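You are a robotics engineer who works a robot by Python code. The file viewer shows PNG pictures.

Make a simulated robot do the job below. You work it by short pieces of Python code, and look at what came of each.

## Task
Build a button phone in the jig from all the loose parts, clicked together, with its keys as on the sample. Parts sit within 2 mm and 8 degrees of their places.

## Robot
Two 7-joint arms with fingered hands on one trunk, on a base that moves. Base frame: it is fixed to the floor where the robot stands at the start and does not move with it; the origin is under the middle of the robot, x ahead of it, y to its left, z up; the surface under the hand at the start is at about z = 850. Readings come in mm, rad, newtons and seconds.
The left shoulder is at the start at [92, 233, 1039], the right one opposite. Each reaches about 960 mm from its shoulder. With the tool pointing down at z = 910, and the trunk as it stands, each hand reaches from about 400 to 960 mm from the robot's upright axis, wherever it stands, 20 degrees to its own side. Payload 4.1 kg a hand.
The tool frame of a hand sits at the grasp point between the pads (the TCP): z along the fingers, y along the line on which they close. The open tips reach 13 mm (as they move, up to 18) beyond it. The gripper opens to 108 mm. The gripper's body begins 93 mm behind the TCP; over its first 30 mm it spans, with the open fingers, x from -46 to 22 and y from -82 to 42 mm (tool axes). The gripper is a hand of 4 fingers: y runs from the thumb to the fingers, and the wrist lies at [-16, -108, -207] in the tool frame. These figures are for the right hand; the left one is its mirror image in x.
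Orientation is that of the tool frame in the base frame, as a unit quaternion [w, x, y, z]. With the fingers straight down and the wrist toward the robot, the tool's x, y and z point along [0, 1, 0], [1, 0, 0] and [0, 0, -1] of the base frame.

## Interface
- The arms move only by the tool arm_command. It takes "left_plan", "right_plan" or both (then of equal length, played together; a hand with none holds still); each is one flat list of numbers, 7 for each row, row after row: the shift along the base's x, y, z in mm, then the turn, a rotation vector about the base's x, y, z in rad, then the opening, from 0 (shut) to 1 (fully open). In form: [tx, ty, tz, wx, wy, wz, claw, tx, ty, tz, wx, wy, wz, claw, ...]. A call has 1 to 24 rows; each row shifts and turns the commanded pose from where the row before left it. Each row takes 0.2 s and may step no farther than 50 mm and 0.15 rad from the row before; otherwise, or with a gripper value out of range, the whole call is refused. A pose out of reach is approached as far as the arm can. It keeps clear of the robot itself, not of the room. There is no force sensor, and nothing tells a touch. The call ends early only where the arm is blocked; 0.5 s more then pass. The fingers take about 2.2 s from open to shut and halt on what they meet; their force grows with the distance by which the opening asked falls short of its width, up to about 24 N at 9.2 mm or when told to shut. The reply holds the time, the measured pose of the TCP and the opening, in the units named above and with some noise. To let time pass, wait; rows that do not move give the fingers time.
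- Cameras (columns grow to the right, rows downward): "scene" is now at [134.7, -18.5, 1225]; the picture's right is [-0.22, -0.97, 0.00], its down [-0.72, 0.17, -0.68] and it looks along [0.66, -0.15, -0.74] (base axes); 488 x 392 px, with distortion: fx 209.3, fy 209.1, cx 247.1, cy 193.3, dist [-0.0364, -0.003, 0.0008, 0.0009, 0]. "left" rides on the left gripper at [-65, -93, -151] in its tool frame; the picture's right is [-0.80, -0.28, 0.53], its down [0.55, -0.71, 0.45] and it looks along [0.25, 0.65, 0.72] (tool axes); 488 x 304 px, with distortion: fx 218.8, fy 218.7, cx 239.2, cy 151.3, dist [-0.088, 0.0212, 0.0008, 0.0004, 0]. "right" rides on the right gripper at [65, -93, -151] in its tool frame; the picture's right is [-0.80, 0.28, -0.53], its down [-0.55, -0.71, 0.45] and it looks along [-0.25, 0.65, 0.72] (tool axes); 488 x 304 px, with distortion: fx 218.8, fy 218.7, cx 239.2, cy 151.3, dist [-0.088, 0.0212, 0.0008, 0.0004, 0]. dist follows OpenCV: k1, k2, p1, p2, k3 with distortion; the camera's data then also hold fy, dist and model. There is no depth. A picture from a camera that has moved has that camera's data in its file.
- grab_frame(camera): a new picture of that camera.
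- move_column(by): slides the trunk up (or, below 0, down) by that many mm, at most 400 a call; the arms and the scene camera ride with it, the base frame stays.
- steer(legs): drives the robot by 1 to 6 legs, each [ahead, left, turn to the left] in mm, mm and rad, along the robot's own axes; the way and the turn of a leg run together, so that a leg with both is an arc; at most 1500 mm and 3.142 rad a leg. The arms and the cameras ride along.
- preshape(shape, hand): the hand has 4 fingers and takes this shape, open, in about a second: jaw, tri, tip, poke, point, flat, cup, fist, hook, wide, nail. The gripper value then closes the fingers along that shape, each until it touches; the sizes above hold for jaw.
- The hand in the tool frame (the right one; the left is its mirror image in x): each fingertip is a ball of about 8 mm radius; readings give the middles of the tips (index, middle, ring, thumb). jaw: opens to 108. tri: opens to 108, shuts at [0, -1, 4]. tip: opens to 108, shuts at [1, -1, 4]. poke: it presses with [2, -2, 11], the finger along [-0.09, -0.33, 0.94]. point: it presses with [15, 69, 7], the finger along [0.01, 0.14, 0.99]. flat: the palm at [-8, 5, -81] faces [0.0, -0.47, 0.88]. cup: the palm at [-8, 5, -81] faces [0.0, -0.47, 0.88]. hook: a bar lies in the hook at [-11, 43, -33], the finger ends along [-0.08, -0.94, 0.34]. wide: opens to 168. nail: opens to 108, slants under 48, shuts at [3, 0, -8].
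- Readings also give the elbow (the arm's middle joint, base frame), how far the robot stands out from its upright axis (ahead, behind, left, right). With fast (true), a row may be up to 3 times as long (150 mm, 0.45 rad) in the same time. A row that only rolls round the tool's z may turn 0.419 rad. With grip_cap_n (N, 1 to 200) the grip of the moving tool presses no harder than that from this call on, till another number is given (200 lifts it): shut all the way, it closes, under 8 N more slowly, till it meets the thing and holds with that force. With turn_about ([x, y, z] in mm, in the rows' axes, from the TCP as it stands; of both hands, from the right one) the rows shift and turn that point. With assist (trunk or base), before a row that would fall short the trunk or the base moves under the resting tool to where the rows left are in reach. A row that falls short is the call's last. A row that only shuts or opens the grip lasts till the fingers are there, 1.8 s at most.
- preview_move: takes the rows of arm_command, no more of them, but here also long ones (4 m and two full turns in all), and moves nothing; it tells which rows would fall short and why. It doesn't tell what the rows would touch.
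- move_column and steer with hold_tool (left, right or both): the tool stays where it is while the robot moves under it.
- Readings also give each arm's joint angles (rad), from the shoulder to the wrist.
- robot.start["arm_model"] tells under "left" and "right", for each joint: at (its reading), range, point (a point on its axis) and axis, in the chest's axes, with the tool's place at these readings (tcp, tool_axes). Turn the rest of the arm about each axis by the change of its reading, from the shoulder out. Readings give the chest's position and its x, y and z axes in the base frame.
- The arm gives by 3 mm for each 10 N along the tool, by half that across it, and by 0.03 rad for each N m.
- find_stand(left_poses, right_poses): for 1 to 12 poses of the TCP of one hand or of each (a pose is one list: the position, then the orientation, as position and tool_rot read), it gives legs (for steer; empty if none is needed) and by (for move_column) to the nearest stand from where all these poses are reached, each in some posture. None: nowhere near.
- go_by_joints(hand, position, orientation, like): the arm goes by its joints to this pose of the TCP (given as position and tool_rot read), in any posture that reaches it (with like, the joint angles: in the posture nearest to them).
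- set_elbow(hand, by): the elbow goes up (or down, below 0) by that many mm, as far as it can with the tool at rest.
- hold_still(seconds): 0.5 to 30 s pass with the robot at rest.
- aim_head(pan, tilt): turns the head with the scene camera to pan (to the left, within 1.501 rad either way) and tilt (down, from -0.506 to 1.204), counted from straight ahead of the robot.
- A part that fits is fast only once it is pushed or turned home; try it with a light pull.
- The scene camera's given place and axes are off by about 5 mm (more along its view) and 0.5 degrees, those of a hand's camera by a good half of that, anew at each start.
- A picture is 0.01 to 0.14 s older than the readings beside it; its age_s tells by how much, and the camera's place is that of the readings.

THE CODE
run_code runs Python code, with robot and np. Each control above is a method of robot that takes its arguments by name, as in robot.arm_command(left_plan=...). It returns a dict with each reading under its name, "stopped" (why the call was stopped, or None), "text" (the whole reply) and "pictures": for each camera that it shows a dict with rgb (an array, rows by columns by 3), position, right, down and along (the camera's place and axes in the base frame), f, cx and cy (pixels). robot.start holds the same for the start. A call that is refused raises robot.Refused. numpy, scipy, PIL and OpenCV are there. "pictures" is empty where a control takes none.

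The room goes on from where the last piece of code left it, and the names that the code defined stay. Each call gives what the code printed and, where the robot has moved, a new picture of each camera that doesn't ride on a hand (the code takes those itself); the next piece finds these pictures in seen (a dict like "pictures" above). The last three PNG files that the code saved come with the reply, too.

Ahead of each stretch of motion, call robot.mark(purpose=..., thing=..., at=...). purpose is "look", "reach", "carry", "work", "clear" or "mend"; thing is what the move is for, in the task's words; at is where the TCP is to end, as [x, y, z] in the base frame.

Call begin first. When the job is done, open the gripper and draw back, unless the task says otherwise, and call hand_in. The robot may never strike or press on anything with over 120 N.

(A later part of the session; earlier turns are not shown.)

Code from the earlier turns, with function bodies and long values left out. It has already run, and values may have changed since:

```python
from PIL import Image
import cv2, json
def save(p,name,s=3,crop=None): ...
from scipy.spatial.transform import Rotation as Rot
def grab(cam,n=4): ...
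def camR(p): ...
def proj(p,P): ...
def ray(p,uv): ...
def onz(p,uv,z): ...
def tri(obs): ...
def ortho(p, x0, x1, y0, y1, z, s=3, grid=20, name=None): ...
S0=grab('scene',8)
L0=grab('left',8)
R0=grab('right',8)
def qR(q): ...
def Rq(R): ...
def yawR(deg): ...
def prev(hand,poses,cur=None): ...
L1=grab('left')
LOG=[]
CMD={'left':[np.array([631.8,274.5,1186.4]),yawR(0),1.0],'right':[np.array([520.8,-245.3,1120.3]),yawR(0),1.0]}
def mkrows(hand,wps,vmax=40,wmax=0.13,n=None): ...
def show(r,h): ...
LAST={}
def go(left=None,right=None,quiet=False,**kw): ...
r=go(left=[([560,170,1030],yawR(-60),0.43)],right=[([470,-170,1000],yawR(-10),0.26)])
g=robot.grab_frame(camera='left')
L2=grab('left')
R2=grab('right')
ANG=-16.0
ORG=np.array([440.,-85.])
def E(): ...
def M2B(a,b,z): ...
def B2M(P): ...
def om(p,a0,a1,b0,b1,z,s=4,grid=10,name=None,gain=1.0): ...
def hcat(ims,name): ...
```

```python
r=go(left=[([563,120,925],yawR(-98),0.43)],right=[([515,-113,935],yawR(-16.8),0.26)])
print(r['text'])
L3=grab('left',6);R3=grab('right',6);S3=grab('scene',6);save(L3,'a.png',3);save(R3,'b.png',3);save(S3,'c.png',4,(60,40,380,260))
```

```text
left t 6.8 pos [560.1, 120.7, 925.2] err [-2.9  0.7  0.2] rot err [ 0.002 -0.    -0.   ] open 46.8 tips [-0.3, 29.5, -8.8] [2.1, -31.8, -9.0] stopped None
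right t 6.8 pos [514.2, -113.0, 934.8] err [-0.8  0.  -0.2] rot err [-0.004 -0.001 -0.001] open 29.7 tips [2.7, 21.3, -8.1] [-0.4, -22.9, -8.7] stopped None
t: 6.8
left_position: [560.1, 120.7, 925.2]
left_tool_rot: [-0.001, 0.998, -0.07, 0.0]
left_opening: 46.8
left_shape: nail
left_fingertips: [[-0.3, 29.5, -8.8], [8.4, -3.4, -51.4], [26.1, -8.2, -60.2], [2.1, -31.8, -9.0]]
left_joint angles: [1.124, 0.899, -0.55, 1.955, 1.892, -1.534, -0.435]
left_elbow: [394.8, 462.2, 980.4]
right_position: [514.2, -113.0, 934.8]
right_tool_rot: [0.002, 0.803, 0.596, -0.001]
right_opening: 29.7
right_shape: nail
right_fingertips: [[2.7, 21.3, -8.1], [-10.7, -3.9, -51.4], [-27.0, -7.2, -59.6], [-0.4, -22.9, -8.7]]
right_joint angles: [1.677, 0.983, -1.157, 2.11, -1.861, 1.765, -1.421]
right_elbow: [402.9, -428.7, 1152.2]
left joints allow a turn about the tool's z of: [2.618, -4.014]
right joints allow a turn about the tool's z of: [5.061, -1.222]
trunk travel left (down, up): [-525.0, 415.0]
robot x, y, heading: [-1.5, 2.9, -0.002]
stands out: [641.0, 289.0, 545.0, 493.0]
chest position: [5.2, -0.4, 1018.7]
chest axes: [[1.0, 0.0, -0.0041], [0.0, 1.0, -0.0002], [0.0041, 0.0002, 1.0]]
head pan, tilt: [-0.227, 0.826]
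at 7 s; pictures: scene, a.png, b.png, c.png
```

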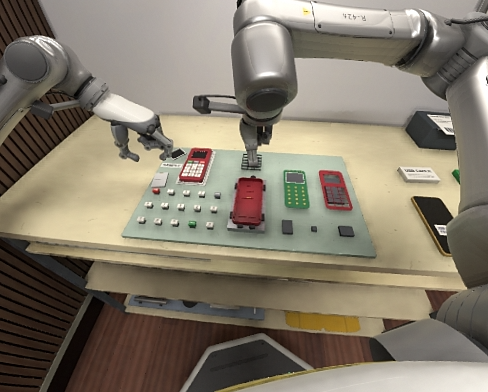

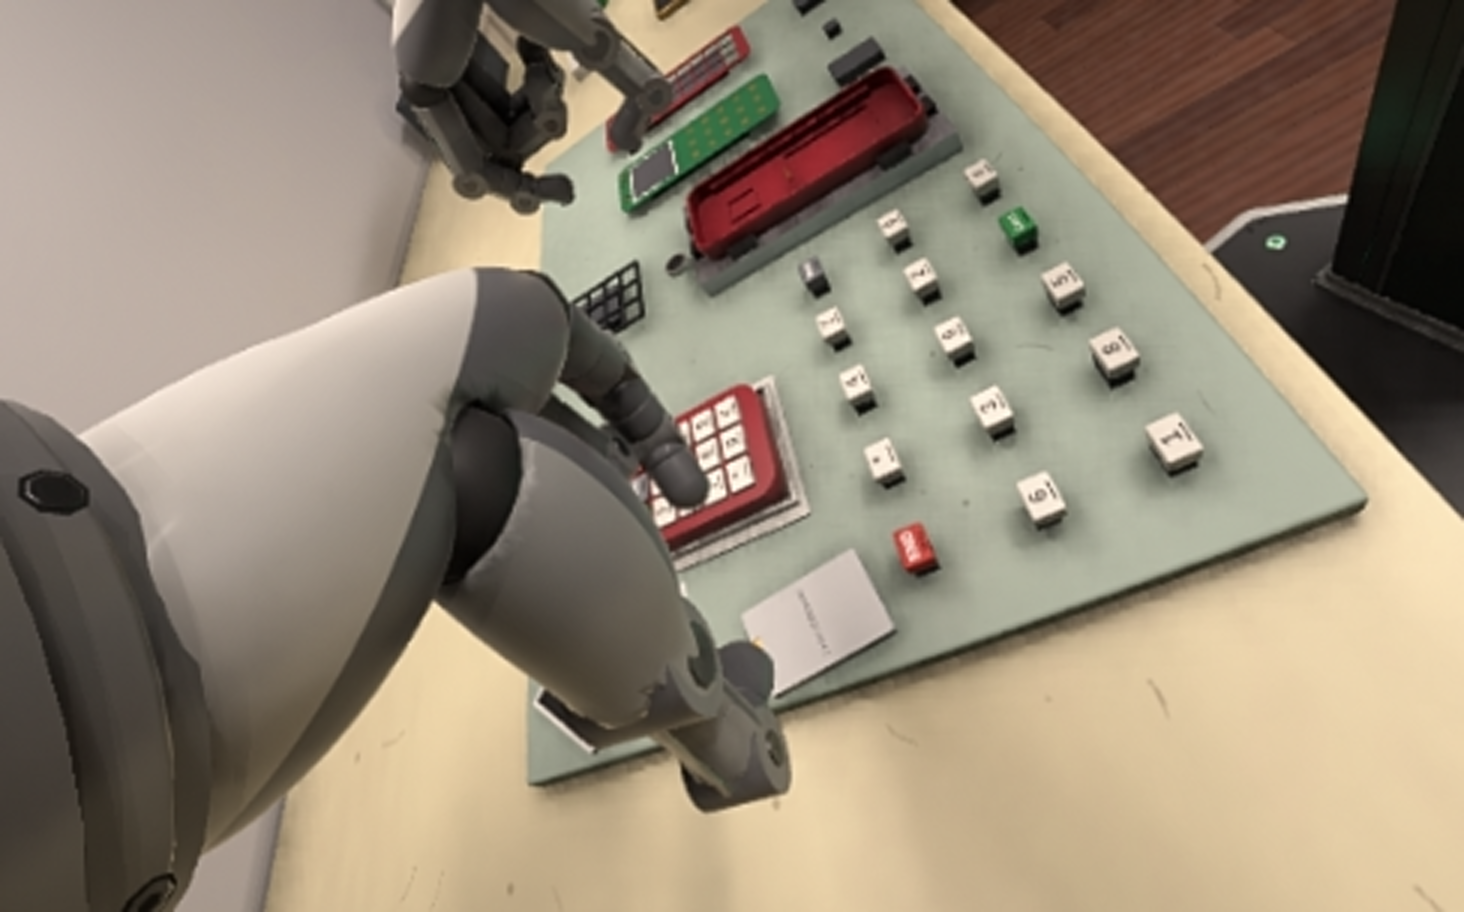

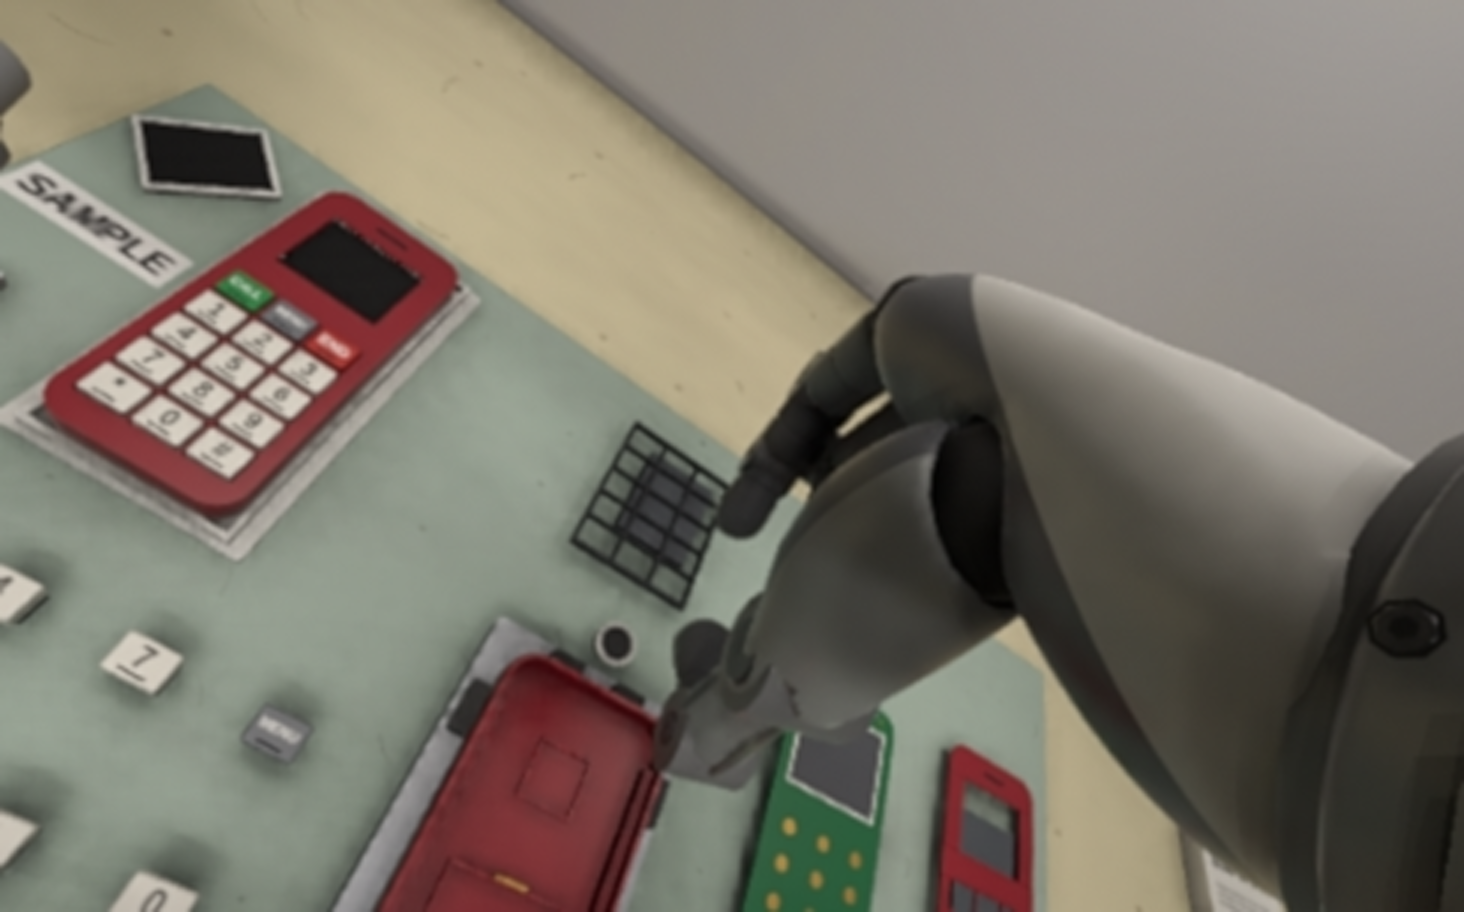

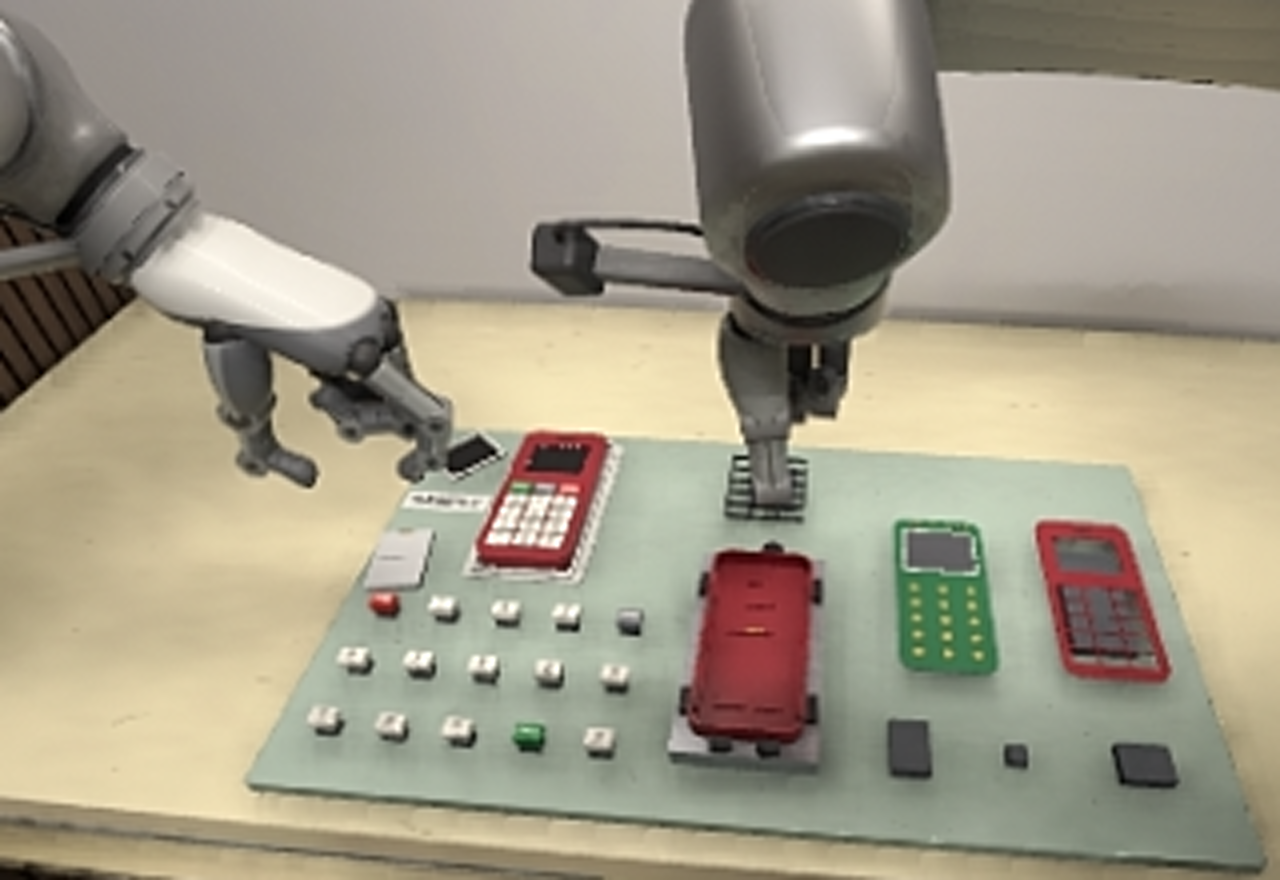

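```python
ps=[robot.grab_frame(camera='left')['pictures']['left'] for _ in range(6)]
for q in ps: print(q['position'],q['along'],q['right'])
print(np.std([q['rgb'].astype(float) for q in ps],0).mean())
ANG=-16.8
V={'S0':S0,'L0':L0,'R0':R0,'L2':L2,'R2':R2,'L3':L3,'R3':R3,'S3':S3}
hcat([om(V[k],-90,210,-30,260,865,2.4,20) for k in ['L3','R3']],'a.png')
print(tri([(L2,[1168/3,323/3]),(R2,[52/3,632/3]),(L3,[893/3,226/3])]))
print(tri([(L2,[1060/3,378/3]),(R2,[84/3,474/3]),(L3,[831/3,322/3]),(R3,[141/3,660/3])]))
```

```text
[ 510.8  221.4 1076.1] [ 0.1525 -0.6768 -0.7202] [-0.7514  0.394  -0.5293]
[ 510.8  221.4 1076.1] [ 0.1525 -0.6768 -0.7202] [-0.7514  0.394  -0.5293]
[ 510.8  221.4 1076.1] [ 0.1525 -0.6768 -0.7202] [-0.7514  0.394  -0.5293]
[ 510.8  221.4 1076.1] [ 0.1525 -0.6768 -0.7202] [-0.7514  0.394  -0.5293]
[ 510.8  221.4 1076.1] [ 0.1525 -0.6768 -0.7202] [-0.7514  0.394  -0.5293]
[ 510.8  221.4 1076.1] [ 0.1525 -0.6768 -0.7202] [-0.7514  0.394  -0.5293]
7.676913396000298
(array([429.2334137 ,  -5.15945853, 873.30002585]), [array([-0.32,  0.1 ]), array([ 1.35, -0.84]), array([ 1.02, -0.62])])
(array([479.76258063,  16.58688442, 874.17825252]), [array([-0.18, -0.2 ]), array([ 1.6 , -0.38]), array([ 0.74, -0.17]), array([-1.5 ,  0.21])])
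at 7 s; pictures: a.png
```

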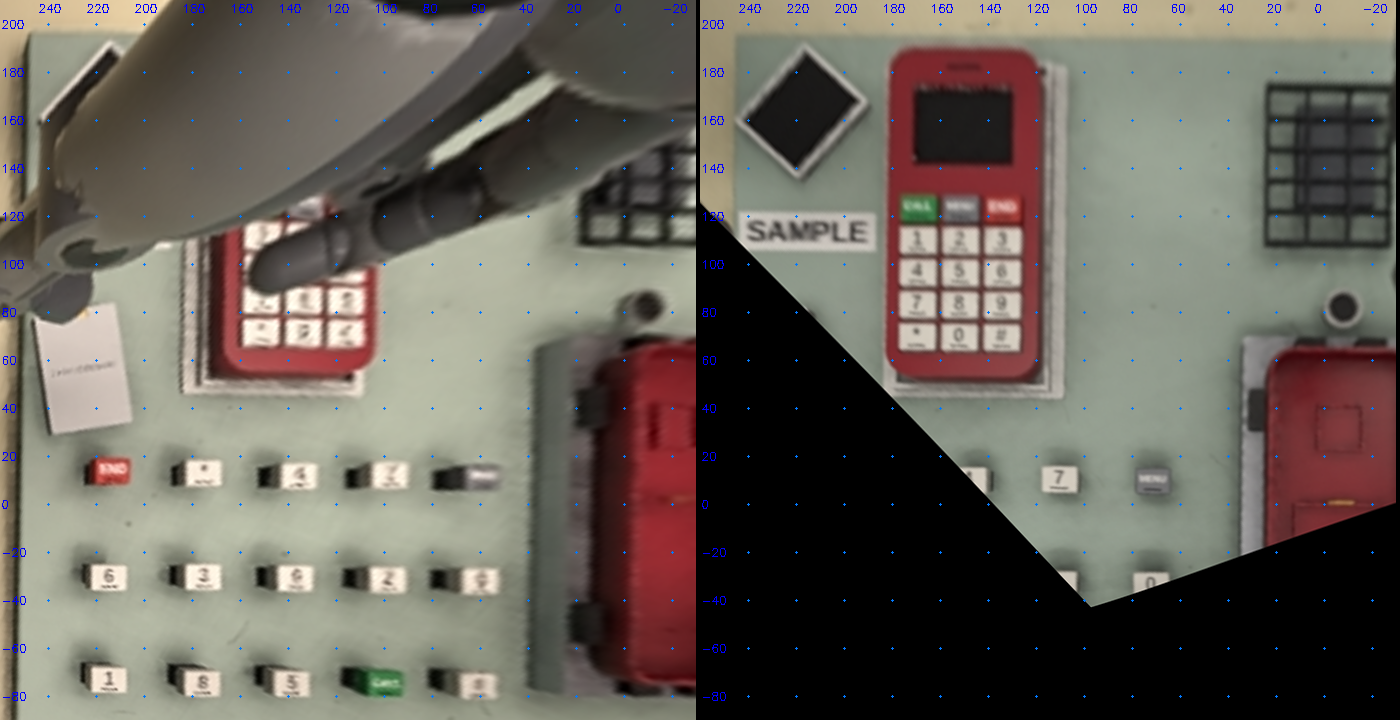

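```python
from scipy.optimize import least_squares
print([np.round(q['rgb'].mean((0,1)),1) for q in ps])
print(np.round([ (ps[0]['rgb'].astype(float)-q['rgb'])[250:300,300:400].std() for q in ps],1))
def patch(p,X,ha,hb,s=4,color=False):
    a,b,z=X
    As=a+ha-(np.arange(int(round(2*ha*s)))+.5)/s; Bs=b+hb-(np.arange(int(round(2*hb*s)))+.5)/s
    AA,BB=np.meshgrid(As,Bs,indexing='ij')
    uv=proj(p,M2B(AA,BB,z)).astype(np.float32)
    H,W=p['rgb'].shape[:2]
    ok=(uv[...,0].min()>1)&(uv[...,0].max()<W-2)&(uv[...,1].min()>1)&(uv[...,1].max()<H-2)
    im=cv2.remap(p['rgb'].astype(np.float32),uv[...,0],uv[...,1],cv2.INTER_CUBIC)
    if not color: im=im@np.array([.3,.6,.1],np.float32)
    return im,ok
def match(pref,Xref,p,X,ha,hb,m=5,s=4,blur=2):
    T,ok=patch(pref,Xref,ha,hb,s); I,_=patch(p,X,ha+m,hb+m,s); _,ok2=patch(p,X,ha,hb,s)
    if not(ok and ok2): return None,0
    T=cv2.GaussianBlur(T,(0,0),blur);I=cv2.GaussianBlur(I,(0,0),blur)
    C=cv2.matchTemplate(I,T,cv2.TM_CCOEFF_NORMED); i,j=np.unravel_index(C.argmax(),C.shape)
    if i in(0,C.shape[0]-1) or j in(0,C.shape[1]-1): return None,0
    di=.5*(C[i-1,j]-C[i+1,j])/(C[i-1,j]-2*C[i,j]+C[i+1,j]); dj=.5*(C[i,j-1]-C[i,j+1])/(C[i,j-1]-2*C[i,j]+C[i,j+1])
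    return np.array([X[0]-(i+di-m*s)/s,X[1]-(j+dj-m*s)/s,X[2]]),C[i,j]
def t3(*o): 
    X,res=tri([(V[k],np.array(uv)/sc) for k,uv,sc in o]); return np.round(B2M(X),1)
print('label',t3(('L2',(817,537),3),('R2',(120,185),3),('R3',(95,222),3),('L0',(848,405),2)))
print('samp5',t3(('L2',(890,418),3),('R2',(195,287),3),('R3',(234,366),3)))
print('speaker',t3(('L2',(986,219),3),('R2',(466,541),3),('R3',(616,643),3),('L3',(677,262),3)))
print('gold',t3(('L2',(1124,201),3),('R2',(321,684),3),('R3',(511,883),3),('L3',(790,175),3)))
print('pcb pad TL',t3(('R0',(216,522),2),('R2',(588,714),3),('R3',(790,826),3),('L2',(1066,110),3)))
print('lattice BL',t3(('R0',(176,362),2),('R2',(446,456),3),('R3',(572,541),3),('L2',(941,255),3),('L3',(644,315),3)))
print('display',t3(('R0',(94,172),2),('R2',(212,143),3),('R3',(207,157),3),('L2',(749,517),3)))
print('battery',t3(('L0',(871,480),2),('L2',(911,579),3),('L3',(817,622),3)))
```

```text
[array([143.8, 131.9, 114.2]), array([145.4, 133.4, 115.5]), array([142.4, 130.6, 113. ]), array([147.3, 135.1, 117. ]), array([152.5, 140. , 121.3]), array([166.4, 153.6, 133.3])]
[0.  1.1 1.1 1.2 1.7 3.8]
label [116.  218.2 861.2]
samp5 [ 87.7 145.6 880.3]
speaker [ 79.7  -7.5 866. ]
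gold [ -1.2  -2.6 877.2]
pcb pad TL [ 48.5 -95.4 869.6]
lattice BL [103.9  23.4 868.8]
display [161.1 216.5 866.4]
battery [ 57.3 224.9 857.4]
at 7 s; pictures: none, as the robot has not moved
```

```python
RAW=dict(V)
CAL={'left':np.zeros(6),'right':np.zeros(6),'scene':np.zeros(6)}
PV={}
def corr(p,c=None,pv=None):
    c=CAL[p['cam']] if c is None else c
    if pv is not None: c=c+pv
    R=camR(p); q=dict(p)
    q['position']=p['position']+R.T@c[:3]
    Rn=Rot.from_rotvec(c[3:]).as_matrix().T@R
    q['right'],q['down'],q['along']=Rn
    return q
def refpt(k,uv,sc,z): return B2M(onz(V[k],np.array(uv)/sc,z)[0])
# name: [ref view, ref pixel, z guess, ha, hb]
FE={}
def addf(n,k,ab,z,ha,hb,views=None):
    FE[n]=dict(ref=k,uv=proj(corr(RAW[k],pv=PV.get(k)),M2B(ab[0],ab[1],z)),X=np.array([ab[0],ab[1],z],float),ha=ha,hb=hb,views=views)
def addp(n,k,uv,sc,z,ha,hb,views=None):
    X=B2M(onz(corr(RAW[k],pv=PV.get(k)),np.array(uv)/sc,z)[0]); addf(n,k,X[:2],z,ha,hb,views)
addp('label','R3',(95,222),3,861,9,26)
addp('s_top','R3',(275,330),3,880,14,24)
addp('s_bot','R3',(185,402),3,880,14,24)
addp('display','R3',(207,157),3,865,22,22)
addp('speaker','R3',(616,643),3,866,6,6)
addp('gold','R3',(511,883),3,877,3,8)
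addp('lat1','R2',(500,468),3,869,16,27)
addp('pcb1','R2',(574,765),3,870,18,14)
addp('pcb2','R2',(565,832),3,870,13,24)
addp('battery','L2',(911,579),3,863,28,20)
addp('matFL','R3',(210,86),3,860,10,10)
addp('sheetBR','R3',(236,556),3,861,6,6)
KP={'END':(914,543),'*':(883,456),'4':(855,381),'7':(831,321),'MENU':(812,268),'6':(1042,494),'3':(991,406),'9':(953,335),'2':(920,272),'0':(893,224),'1':(1175,440),'8':(1113,350),'5':(1062,284),'CALL':(1016,223),'#':(981,174)}
for n,uv in KP.items(): addp('k'+n,'L3',uv,3,874,6,7,['L2','L3','R2','R3','L0','R0'])
def domatch(m=6,thr=0.72,names=None):
    for n,f in FE.items():
        if names and n not in names: continue
        pr=corr(RAW[f['ref']],pv=PV.get(f['ref'])); Xr=B2M(onz(pr,f['uv'],f['X'][2])[0])
        f['obs']={f['ref']:(f['uv'],1.0)}
        for k in RAW:
            if k==f['ref'] or (f['views'] and k not in f['views']) or k in f.get('no',[]): continue
            p=corr(RAW[k],pv=PV.get(k))
            X,sc=match(pr,Xr,p,f['X'],f['ha'],f['hb'],m)
            if X is not None and sc>thr: f['obs'][k]=(proj(p,M2B(*X)),sc)
EXTRA=[]
def ba(verbose=True,sp=0.3,sr=0.001):
    names=[n for n,f in FE.items() if len(f['obs'])>1]; cams=list(CAL); vs=list(RAW)
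    x0=np.r_[np.concatenate([CAL[c] for c in cams]),np.concatenate([PV.get(k,np.zeros(6)) for k in vs]),np.concatenate([FE[n]['X'] for n in names])]
    ob={k:[(i,FE[n]['obs'][k][0]) for i,n in enumerate(names) if k in FE[n]['obs']] for k in vs}
    def unpack(x): return x[:18].reshape(3,6),x[18:18+6*len(vs)].reshape(-1,6),x[18+6*len(vs):].reshape(-1,3)
    def res(x,det=False):
        C,D,X=unpack(x); out=[];dd={}
        XB=M2B(X[:,0],X[:,1],X[:,2])
        for j,k in enumerate(vs):
            if ob[k]:
                p=corr(RAW[k],C[cams.index(RAW[k]['cam'])],D[j])
                e=proj(p,XB[[i for i,_ in ob[k]]])-np.array([u for _,u in ob[k]])
                dd[k]={names[i]:np.round(ee,1).tolist() for (i,_),ee in zip(ob[k],e)}
                e=e.ravel()/0.3; out.append(np.sign(e)*np.sqrt(2*1.5**2*(np.sqrt(1+(e/1.5)**2)-1)))
            out.append(D[j]/np.r_[[sp]*3,[sr]*3])
        for j,c in enumerate(cams):
            out.append(C[j]/(np.r_[[4,4,6],[.007]*3] if c=='scene' else np.r_[[2.2,2.2,3.3],[.004]*3]))
        for fn in EXTRA: out.append(fn(dict(zip(cams,C)),dict(zip(names,X))))
        return dd if det else np.concatenate(out)
    s=least_squares(res,x0,x_scale='jac')
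    C,D,X=unpack(s.x)
    cov=np.linalg.pinv(s.jac.T@s.jac); sd=np.sqrt(np.diag(cov))
    for j,c in enumerate(cams): CAL[c]=C[j].copy()
    for j,k in enumerate(vs): PV[k]=D[j].copy(); V[k]=corr(RAW[k],pv=PV[k])
    for n,x in zip(names,X): FE[n]['X']=x.copy()
    if verbose:
        print('cost',s.cost,len(s.fun))
        for j,c in enumerate(cams): print(c,np.round(C[j,:3],2),np.round(C[j,3:],4),'sd',np.round(sd[6*j:6*j+3],2),np.round(sd[6*j+3:6*j+6],4))
        dd=res(s.x,True)
        for k in dd: print(k,np.round(PV[k][:3],1),np.round(PV[k][3:]*1e3,1),'n',len(dd[k]),'rms',np.round(np.sqrt(np.mean(np.array(list(dd[k].values()))**2)),2),{n:e for n,e in dd[k].items() if max(map(abs,e))>0.6})
        if verbose>1:
            for i,n in enumerate(names): print(n,np.round(FE[n]['X'],1),np.round(sd[18+6*len(vs)+3*i:][:3],1),list(FE[n]['obs']))
domatch(7);ba(0);domatch(4);ba(0);domatch(3);ba(2)
```

```text
cost 33.49268562156772 264
left [-0.25  1.1  -2.6 ] [-0.0018  0.0019  0.0015] sd [1.12 1.23 1.48] [0.0025 0.0023 0.0022]
right [0.   1.49 0.61] [0.0002 0.0024 0.0063] sd [1.27 1.21 1.55] [0.0027 0.0022 0.0022]
scene [-0.88 -2.22  0.18] [ 0.001  -0.0066 -0.0044] sd [2.16 2.35 2.  ] [0.0044 0.0039 0.0031]
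S0 [-0.  0.  0.] [-0.1 -0.1 -0.2] n 9 rms 0.12 {}
L0 [ 0.1  0.1 -0.2] [-0.8  1.2  0.3] n 4 rms 0.14 {}
R0 [ 0.   0.1 -0.3] [-0.2 -0.8 -0.2] n 8 rms 0.15 {}
L2 [-0.5  0.1  0.3] [-0.4 -2.1 -0.3] n 25 rms 0.09 {}
R2 [0.4 0.  0.5] [ 0.1  2.  -0.1] n 12 rms 0.11 {}
L3 [ 0.3 -0.2 -0.2] [1.1 1.1 0.1] n 23 rms 0.15 {}
R3 [-0.4 -0.1 -0.2] [ 0.2 -1.   0.7] n 10 rms 0.09 {}
S3 [ 0. -0.  0.] [0.1 0.  0.1] n 8 rms 0.19 {}
s_top [108.4 145.1 877.9] [0.9 0.8 2.1] ['R3', 'S0', 'R0', 'L2', 'R2', 'S3']
s_bot [ 71.8 146.4 877.7] [0.8 0.8 2. ] ['R3', 'S0', 'L2', 'R2', 'L3', 'S3']
display [164.4 217.1 864.1] [0.9 0.8 2.1] ['R3', 'S0', 'L0', 'R0', 'L2', 'R2', 'S3']
speaker [ 80.3  -8.3 865.1] [1.  1.1 2. ] ['R3', 'R0', 'L2', 'R2', 'L3']
gold [ -1.2  -2.4 879. ] [0.9 1.  1.9] ['R3', 'R0', 'L2', 'R2', 'L3', 'S3']
lat1 [118.9   1.6 868. ] [1.  1.1 2.1] ['R2', 'S0', 'R0', 'R3']
pcb1 [  27.5 -101.   869. ] [1.1 1.2 2. ] ['R2', 'S0', 'R0', 'L2', 'L3', 'S3']
pcb2 [   4.6 -111.2  868.8] [1.1 1.3 2.1] ['R2', 'S0', 'L2', 'L3', 'S3']
battery [ 52.2 228.8 865.6] [0.7 0.7 2.1] ['L2', 'S0', 'L0', 'L3', 'S3']
matFL [202.9 248.8 857. ] [1.  0.8 2.2] ['R3', 'S0', 'L0', 'R0', 'L2', 'R2', 'L3']
sheetBR [ 45.  109.6 863.4] [0.8 0.8 2. ] ['R3', 'S0', 'R0', 'L2', 'R2', 'L3', 'S3']
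kEND [ 10.4 219.2 872.7] [0.6 0.9 2.6] ['L3', 'L0', 'L2']
k* [  9.6 182.2 872.1] [0.8 1.2 2.7] ['L3', 'L2']
k4 [  8.7 144.9 872.9] [0.8 1.4 2.6] ['L3', 'L2']
k7 [  8.2 109.7 874.3] [0.7 0.8 2. ] ['L3', 'L2', 'R2', 'R3']
kMENU [  7.   71.7 873.2] [0.8 0.9 2. ] ['L3', 'L2', 'R3']
k6 [-32.4 220.5 871.5] [0.6 0.9 2.6] ['L3', 'L2']
k3 [-31.7 183.  872.3] [0.6 1.1 2.5] ['L3', 'L2']
k9 [-32.3 147.1 872.8] [0.7 1.2 2.4] ['L3', 'L2']
k2 [-33.5 108.4 872.4] [0.7 1.4 2.4] ['L3', 'L2']
k0 [-33.8  74.7 874.1] [0.8 0.9 1.9] ['L3', 'L2', 'R2']
k1 [-73.1 221.9 871.9] [0.7 0.8 2.4] ['L3', 'L2']
k8 [-74.1 183.9 872.2] [0.7 0.9 2.3] ['L3', 'L2']
k5 [-73.9 149.3 872.8] [0.7 1.1 2.3] ['L3', 'L2']
kCALL [-74.4 110.6 872.6] [0.8 1.3 2.3] ['L3', 'L2']
k# [-75.5  74.7 873.4] [0.8 1.5 2.3] ['L3', 'L2']
at 7 s; pictures: none, as the robot has not moved
```

```python
def toolpose(r,h): return np.array(r[h+'_position'],float),qR(r[h+'_tool_rot'])
CAMT={'left':(np.array([-65,-93,-151.]),np.array([[-0.80,-0.28,0.53],[0.55,-0.71,0.45],[0.25,0.65,0.72]])),'right':(np.array([65,-93,-151.]),None)}
for h,k in(('left','L3'),('right','R3')):
    P,R=toolpose(LAST['r'],h); print(h,R.inv().apply(RAW[k]['position']-P),np.round(R.inv().apply(camR(RAW[k])),4))
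def tipsB(r,h):
    P,R=toolpose(r,h); t=np.array(r[h+'_fingertips'],float); return P+R.apply(t[[0,3]])
def overlay(p,spheres,crop,s=8,pts=[],lines=[],gain=1.0):
    im=cv2.resize(np.ascontiguousarray(p['rgb'][crop[1]:crop[3],crop[0]:crop[2]]),None,fx=s,fy=s,interpolation=cv2.INTER_CUBIC)
    if gain!=1: im=np.clip(im*float(gain),0,255).astype(np.uint8)
    T=lambda uv:((uv-np.array(crop[:2])+.5)*s-.5)
    for C,rad in spheres:
        d=C-p['position']; d/=np.linalg.norm(d); u=np.cross(d,[0,0,1.]);u/=np.linalg.norm(u);v=np.cross(d,u)
        t=np.linspace(0,2*np.pi,40)[:,None]
        cv2.polylines(im,[np.round(T(proj(p,C+rad*(u*np.cos(t)+v*np.sin(t))))).astype(np.int32)],True,(0,255,0),1)
        cv2.circle(im,tuple(int(x) for x in T(proj(p,C))),2,(0,255,0),-1)
    for C in pts: cv2.circle(im,tuple(int(x) for x in T(proj(p,C))),2,(0,255,255),-1)
    for L in lines: cv2.polylines(im,[np.round(T(proj(p,np.array(L)))).astype(np.int32)],False,(0,255,255),1)
    return im
r=LAST['r']
sl=[(c,8) for c in tipsB(r,'left')];sr=[(c,8) for c in tipsB(r,'right')]
hcat([overlay(V['L3'],sl,(200,130,280,280),6,gain=1.4),overlay(V['R3'],sr,(200,130,280,280),6,gain=1.6)],'a.png')
hcat([overlay(V['L3'],sr,(130,0,240,85),8,gain=1.4),overlay(V['S3'],sl,(100,110,185,175),8)],'b.png')
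```

```text
left [ -62.89548609  -93.13278733 -150.70577877] [[-0.799  -0.2842  0.53  ]
 [ 0.549  -0.7045  0.4498]
 [ 0.2456  0.6503  0.7189]]
right [  65.04168235  -92.48040059 -151.04782377] [[-0.7971  0.2823 -0.5338]
 [-0.5491 -0.7066  0.4464]
 [-0.2511  0.6489  0.7182]]
at 7 s; pictures: a.png, b.png
```

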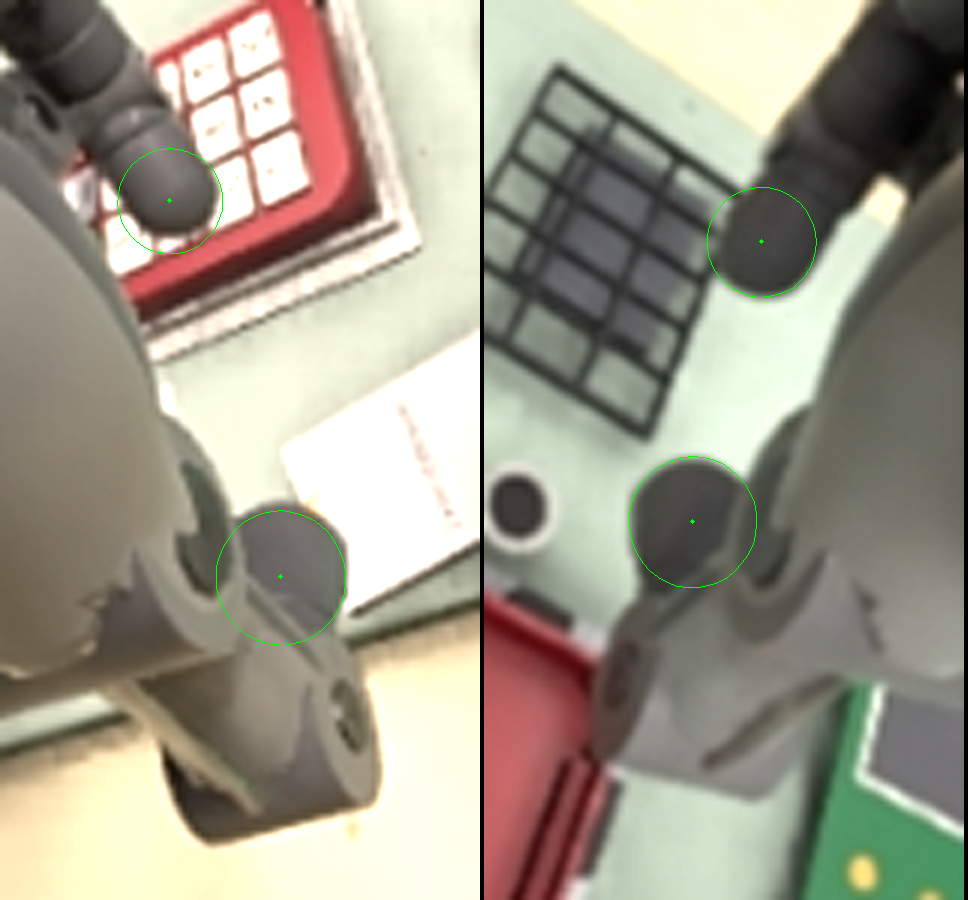

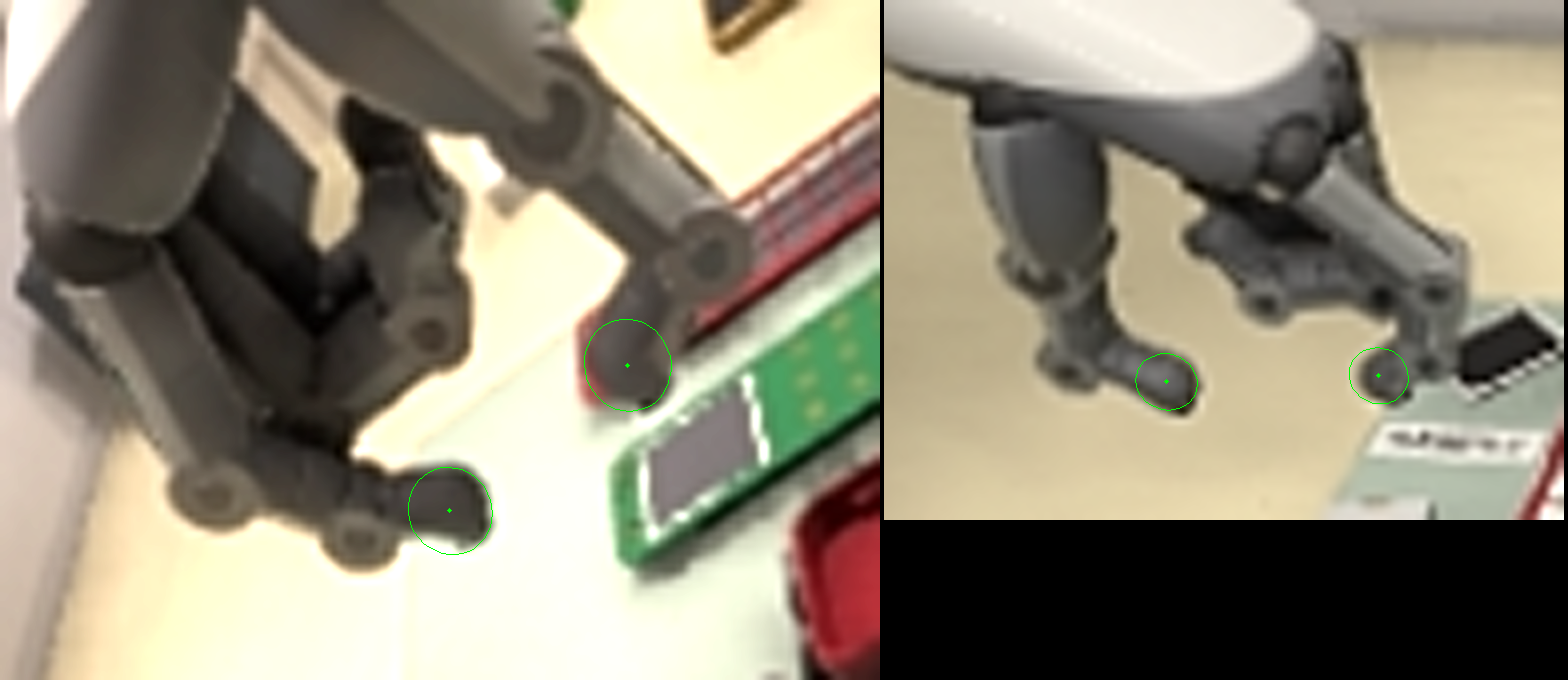

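```python
CT={}
for h,k in(('left','L0'),('right','R0')):
    P,R=toolpose(robot.start,h); CT[h]=(R.inv().apply(RAW[k]['position']-P),R.inv().apply(camR(RAW[k]))); print(h,np.round(CT[h][0],2),np.round(CT[h][1],4))
P,R=toolpose(LOG[0],'right');print(R.inv().apply(RAW['R2']['position']-P))
P,R=toolpose(LOG[0],'left');print(R.inv().apply(RAW['L2']['position']-P))
# nominal mount: looks at a point on the tool axis
def mount(sx):
    pos=np.array([65.*sx,-93,-151]); al=np.array([-0.2495*sx,0.6496,0.7183]); al/=np.linalg.norm(al)
    rt=np.array([-0.798,0.283*sx,-0.532*sx]); rt-=al*(rt@al); rt/=np.linalg.norm(rt); return pos,np.array([rt,np.cross(al,rt),al])
for h,sx in(('left',-1),('right',1)):
    CT[h]=mount(sx); print(np.round(CT[h][1],4))
def tcp(p):
    "settled tool pose from a raw hand picture"
    pos,M=CT[p['cam']]; Rm=camR(p).T@M
    return p['position']-Rm@pos,Rot.from_matrix(Rm)
for k in ['L0','R0','L2','R2','L3','R3']: P,R=tcp(RAW[k]); print(k,np.round(P,1),np.round(Rq(R),4))
def tipsP(p,t):
    P,R=tcp(p); return P+R.apply(np.array(t,float)[[0,3]])
sl=[(c,8) for c in tipsP(RAW['L3'],r['left_fingertips'])];sr=[(c,8) for c in tipsP(RAW['R3'],r['right_fingertips'])]
hcat([overlay(corr(RAW['L3']),sl,(205,140,275,250),8,gain=1.4),overlay(corr(RAW['R3']),sr,(205,140,275,250),8,gain=1.6)],'a.png')
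```

```text
left [ -64.35  -94.4  -149.86] [[-0.7984 -0.2829  0.5315]
 [ 0.5492 -0.704   0.4503]
 [ 0.2468  0.6515  0.7174]]
right [  65.61  -92.71 -149.38] [[-0.7974  0.2817 -0.5337]
 [-0.549  -0.706   0.4475]
 [-0.2507  0.6498  0.7176]]
[  66.22026063  -93.53717694 -150.52871358]
[ -66.16118648  -94.34343792 -149.55254302]
[[-0.7978 -0.2825  0.5326]
 [ 0.5488 -0.7059  0.4477]
 [ 0.2495  0.6495  0.7182]]
[[-0.7978  0.2825 -0.5326]
 [-0.5488 -0.7059  0.4477]
 [-0.2495  0.6495  0.7182]]
L0 [ 630.8  274.7 1185.3] [ 5.000e-04  7.073e-01  7.069e-01 -0.000e+00]
R0 [ 521.1 -244.9 1118.8] [-4.000e-04  7.073e-01  7.069e-01 -2.000e-04]
L2 [ 555.9  170.2 1028.7] [-7.000e-04  9.655e-01  2.603e-01 -6.000e-04]
R2 [ 468.9 -168.7  999. ] [ 8.000e-04  7.642e-01  6.450e-01 -2.000e-04]
L3 [561.5 120.5 924.7] [-0.001   0.9975 -0.0711 -0.0017]
R3 [ 514.5 -113.4  934.9] [ 0.0022  0.8032  0.5957 -0.0019]
at 7 s; pictures: a.png
```

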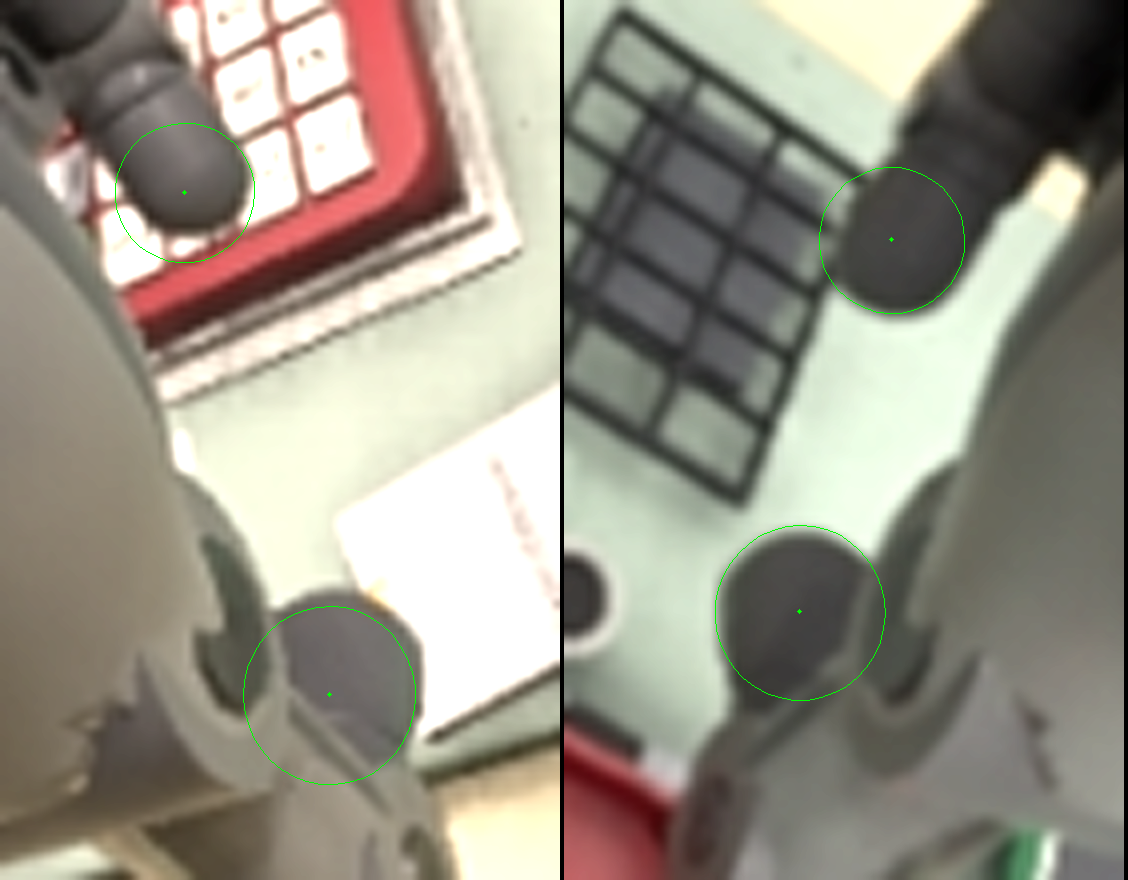

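```python
print(np.round(tcp(L1)[0],2),np.round(tcp(L0)[0],2))
for i in range(3):
    r=robot.hold_still(seconds=0.5)
    for h in ('left','right'):
        q=grab(h,1); P,R=tcp(q); P2,R2_=toolpose(r,h)
        print(h,r['t'],P2,np.round(P,1),np.round((R*CMD[h][1].inv()).as_rotvec()*1e3,1),np.round((R2_*CMD[h][1].inv()).as_rotvec()*1e3,1),r['chest position'])
```

```text
[ 631.1   274.73 1185.57] [ 630.83  274.66 1185.32]
left 7.3 [560.5 120.8 925.3] [561.8 120.6 924.8] [ 2.1  3.1 -1.3] [ 2.  -0.1 -0.4] [5.4, -0.3, 1018.7]
right 7.3 [ 514.5 -113.   934.8] [ 514.7 -113.3  934.9] [-5.3  0.2 -0.8] [-4.4 -0.8 -0.6] [5.4, -0.3, 1018.7]
left 7.8 [560.5 120.8 925.4] [561.9 120.6 924.8] [ 2.1  3.2 -1.1] [ 2.  -0.1 -0.4] [5.4, -0.3, 1018.7]
right 7.8 [ 514.5 -113.   934.8] [ 514.7 -113.4  934.9] [-5.3  0.3 -0.9] [-4.4 -0.8 -0.6] [5.4, -0.3, 1018.7]
left 8.3 [560.5 120.8 925.3] [561.9 120.6 924.8] [ 2.2  3.2 -1.1] [ 2.  -0.1 -0.4] [5.4, -0.3, 1018.7]
right 8.3 [ 514.5 -113.   934.8] [ 514.7 -113.4  934.9] [-5.3  0.3 -0.9] [-4.4 -0.8 -0.6] [5.4, -0.3, 1018.7]
at 8 s; pictures: scene
```

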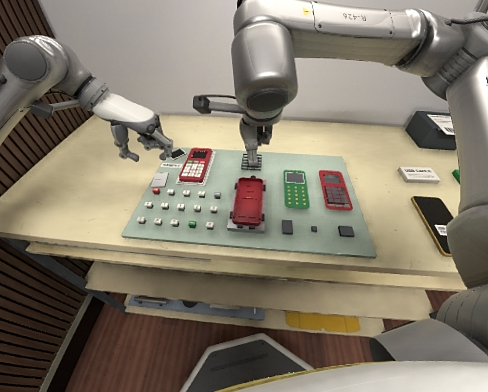

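```python
def fromread(p,r):
    h=p['cam']; P,R=toolpose(r,h); pos,M=CT[h]; q=dict(p)
    q['position']=P+R.apply(pos); q['right'],q['down'],q['along']=R.apply(M); return q
RD={'L0':robot.start,'R0':robot.start,'L2':LOG[0],'R2':LOG[0],'L3':r,'R3':r}
RAW_cam=dict(RAW); CAL0={k:v.copy() for k,v in CAL.items()}; PV0=dict(PV)
print('camera poses'); ba(1,0.05,0.0002)
for k in RD: RAW[k]=fromread(RAW_cam[k],RD[k])
print('readings'); ba(1,0.05,0.0002)
print('readings loose'); ba(2,0.3,0.001)
```

```text
camera poses
cost 114.10254557021813 264
left [ 1.02 -2.78 -2.66] [-0.0076  0.0052  0.0076] sd [1.06 1.16 1.4 ] [0.0023 0.002  0.0019]
right [1.37 3.96 1.44] [-0.0112  0.0021  0.0094] sd [1.12 0.98 1.41] [0.0023 0.0014 0.0017]
scene [ 1.04  0.03 -0.98] [-0.0035 -0.0034  0.0015] sd [2.07 2.32 1.9 ] [0.0043 0.0039 0.0028]
S0 [-0.  0. -0.] [-0. -0. -0.] n 9 rms 0.19 {}
L0 [ 0.  0. -0.] [-0.1  0.2  0. ] n 4 rms 0.4 {}
R0 [-0.  0. -0.] [-0.1 -0.3 -0. ] n 8 rms 0.43 {'gold': [-0.4, 0.8], 'matFL': [0.2, -0.9], 'sheetBR': [-0.8, 0.2]}
L2 [-0.1  0.   0. ] [-0.  -0.5 -0.1] n 25 rms 0.23 {}
R2 [0.1 0.  0.1] [-0.   0.5 -0. ] n 12 rms 0.52 {'s_top': [0.8, 0.2], 's_bot': [0.8, 0.1], 'display': [0.9, 0.0], 'gold': [1.3, 0.1], 'matFL': [0.8, -0.1], 'sheetBR': [0.8, 0.2]}
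L3 [ 0.1 -0.  -0. ] [0.1 0.3 0.1] n 23 rms 0.39 {'gold': [0.1, -0.8], 'matFL': [2.1, -0.4]}
R3 [-0.1 -0.  -0. ] [ 0.1 -0.2  0.1] n 10 rms 0.28 {}
S3 [ 0. -0.  0.] [0. 0. 0.] n 8 rms 0.23 {'sheetBR': [0.4, -0.7]}
readings
cost 32.69967277220886 264
left [-0.77  1.72 -2.09] [-0.0037  0.0034 -0.0008] sd [1.06 1.12 1.39] [0.0022 0.002  0.0018]
right [-0.44  0.51  1.26] [-0.0007  0.0057  0.0028] sd [1.1  0.96 1.41] [0.0021 0.0012 0.0016]
scene [-0.24 -2.98 -0.57] [-0.0002 -0.0063 -0.0059] sd [2.05 2.31 1.87] [0.0043 0.0038 0.0027]
S0 [-0.  0. -0.] [-0. -0. -0.] n 9 rms 0.14 {}
L0 [ 0. -0. -0.] [ 0.   0.1 -0. ] n 4 rms 0.19 {}
R0 [ 0.  0. -0.] [-0. -0. -0.] n 8 rms 0.17 {}
L2 [-0.  0.  0.] [-0.2 -0.1  0. ] n 25 rms 0.15 {}
R2 [0. 0. 0.] [-0.   0.1 -0. ] n 12 rms 0.12 {}
L3 [ 0. -0. -0.] [0.2 0.  0. ] n 23 rms 0.23 {'gold': [0.1, -0.9], 'battery': [-0.8, 0.3]}
R3 [-0. -0. -0.] [ 0.1 -0.1  0.1] n 10 rms 0.12 {}
S3 [ 0. -0.  0.] [0. 0. 0.] n 8 rms 0.2 {}
readings loose
cost 20.85325569337396 264
left [-0.68  2.67 -2.54] [-0.0007  0.003  -0.0004] sd [1.12 1.22 1.48] [0.0025 0.0023 0.0022]
right [-0.25  0.64  0.57] [0.0011 0.0035 0.0045] sd [1.26 1.21 1.55] [0.0027 0.0022 0.0022]
scene [-0.71 -2.79 -0.94] [ 0.0011 -0.0071 -0.0055] sd [2.16 2.36 2.  ] [0.0044 0.0039 0.0031]
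S0 [-0.  0. -0.] [-0.1 -0.1 -0.2] n 9 rms 0.13 {}
L0 [ 0.   0.  -0.1] [-0.1  0.4  0.1] n 4 rms 0.1 {}
R0 [ 0.1  0.1 -0. ] [ 0.   0.3 -0.4] n 8 rms 0.1 {}
L2 [-0.   0.2  0.1] [-1.1 -0.5 -0.6] n 25 rms 0.1 {}
R2 [0.  0.  0.1] [-0.1  0.3  0.1] n 12 rms 0.07 {}
L3 [-0.  -0.1 -0.1] [1.2 0.2 0.5] n 23 rms 0.15 {'battery': [-0.7, 0.3]}
R3 [-0.1 -0.1 -0.1] [ 0.1 -0.3  0.6] n 10 rms 0.07 {}
S3 [ 0. -0. -0.] [0.1 0.  0.1] n 8 rms 0.19 {}
s_top [109.4 145.9 877.9] [0.9 0.8 2.1] ['R3', 'S0', 'R0', 'L2', 'R2', 'S3']
s_bot [ 72.6 147.1 877.6] [0.8 0.8 2. ] ['R3', 'S0', 'L2', 'R2', 'L3', 'S3']
display [165.3 218.1 864.3] [0.9 0.8 2.1] ['R3', 'S0', 'L0', 'R0', 'L2', 'R2', 'S3']
speaker [ 81.5  -8.1 865. ] [1.  1.1 2. ] ['R3', 'R0', 'L2', 'R2', 'L3']
gold [-3.00e-01 -2.30e+00  8.79e+02] [0.9 1.  1.9] ['R3', 'R0', 'L2', 'R2', 'L3', 'S3']
lat1 [120.3   1.9 867.9] [1.  1.1 2.1] ['R2', 'S0', 'R0', 'R3']
pcb1 [  28.7 -101.3  868.9] [1.1 1.2 2. ] ['R2', 'S0', 'R0', 'L2', 'L3', 'S3']
pcb2 [   5.7 -111.6  868.6] [1.1 1.3 2.1] ['R2', 'S0', 'L2', 'L3', 'S3']
battery [ 52.8 229.6 865.8] [0.7 0.7 2.1] ['L2', 'S0', 'L0', 'L3', 'S3']
matFL [203.8 249.9 857.1] [1.  0.8 2.2] ['R3', 'S0', 'L0', 'R0', 'L2', 'R2', 'L3']
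sheetBR [ 45.9 110.2 863.3] [0.8 0.8 2. ] ['R3', 'S0', 'R0', 'L2', 'R2', 'L3', 'S3']
kEND [ 10.8 220.2 873.6] [0.6 0.9 2.6] ['L3', 'L0', 'L2']
k* [ 10.  183.6 873.4] [0.8 1.2 2.7] ['L3', 'L2']
k4 [  9.2 146.  873.7] [0.8 1.4 2.6] ['L3', 'L2']
k7 [  9.  110.1 874.2] [0.7 0.8 2. ] ['L3', 'L2', 'R2', 'R3']
kMENU [  7.8  72.2 873.1] [0.8 0.9 2. ] ['L3', 'L2', 'R3']
k6 [-31.9 222.  873.5] [0.6 0.9 2.6] ['L3', 'L2']
k3 [-31.1 184.3 873.5] [0.7 1.1 2.5] ['L3', 'L2']
k9 [-31.7 148.3 873.6] [0.7 1.2 2.4] ['L3', 'L2']
k2 [-32.7 109.2 872.8] [0.7 1.4 2.4] ['L3', 'L2']
k0 [-33.1  75.  873.8] [0.8 0.9 1.9] ['L3', 'L2', 'R2']
k1 [-72.4 223.1 873.4] [0.7 0.8 2.4] ['L3', 'L2']
k8 [-73.4 185.  873.2] [0.7 0.9 2.3] ['L3', 'L2']
k5 [-73.2 150.3 873.3] [0.7 1.1 2.3] ['L3', 'L2']
kCALL [-73.8 111.3 872.8] [0.8 1.3 2.3] ['L3', 'L2']
k# [-74.8  75.  873.2] [0.8 1.5 2.3] ['L3', 'L2']
at 8 s; pictures: none, as the robot has not moved
```

```python
hcat([om(V[k],-80,100,-45,45,877,4.2,10,gain=1.35) for k in ['L2','L3','R2','R3']],'a.png')
hcat([overlay(V['L3'],[],(215,15,330,105),8,gain=1.5),overlay(V['L2'],[],(320,35,445,100),6,gain=1.5)],'b.png')
```

```text
at 8 s; pictures: a.png, b.png
```

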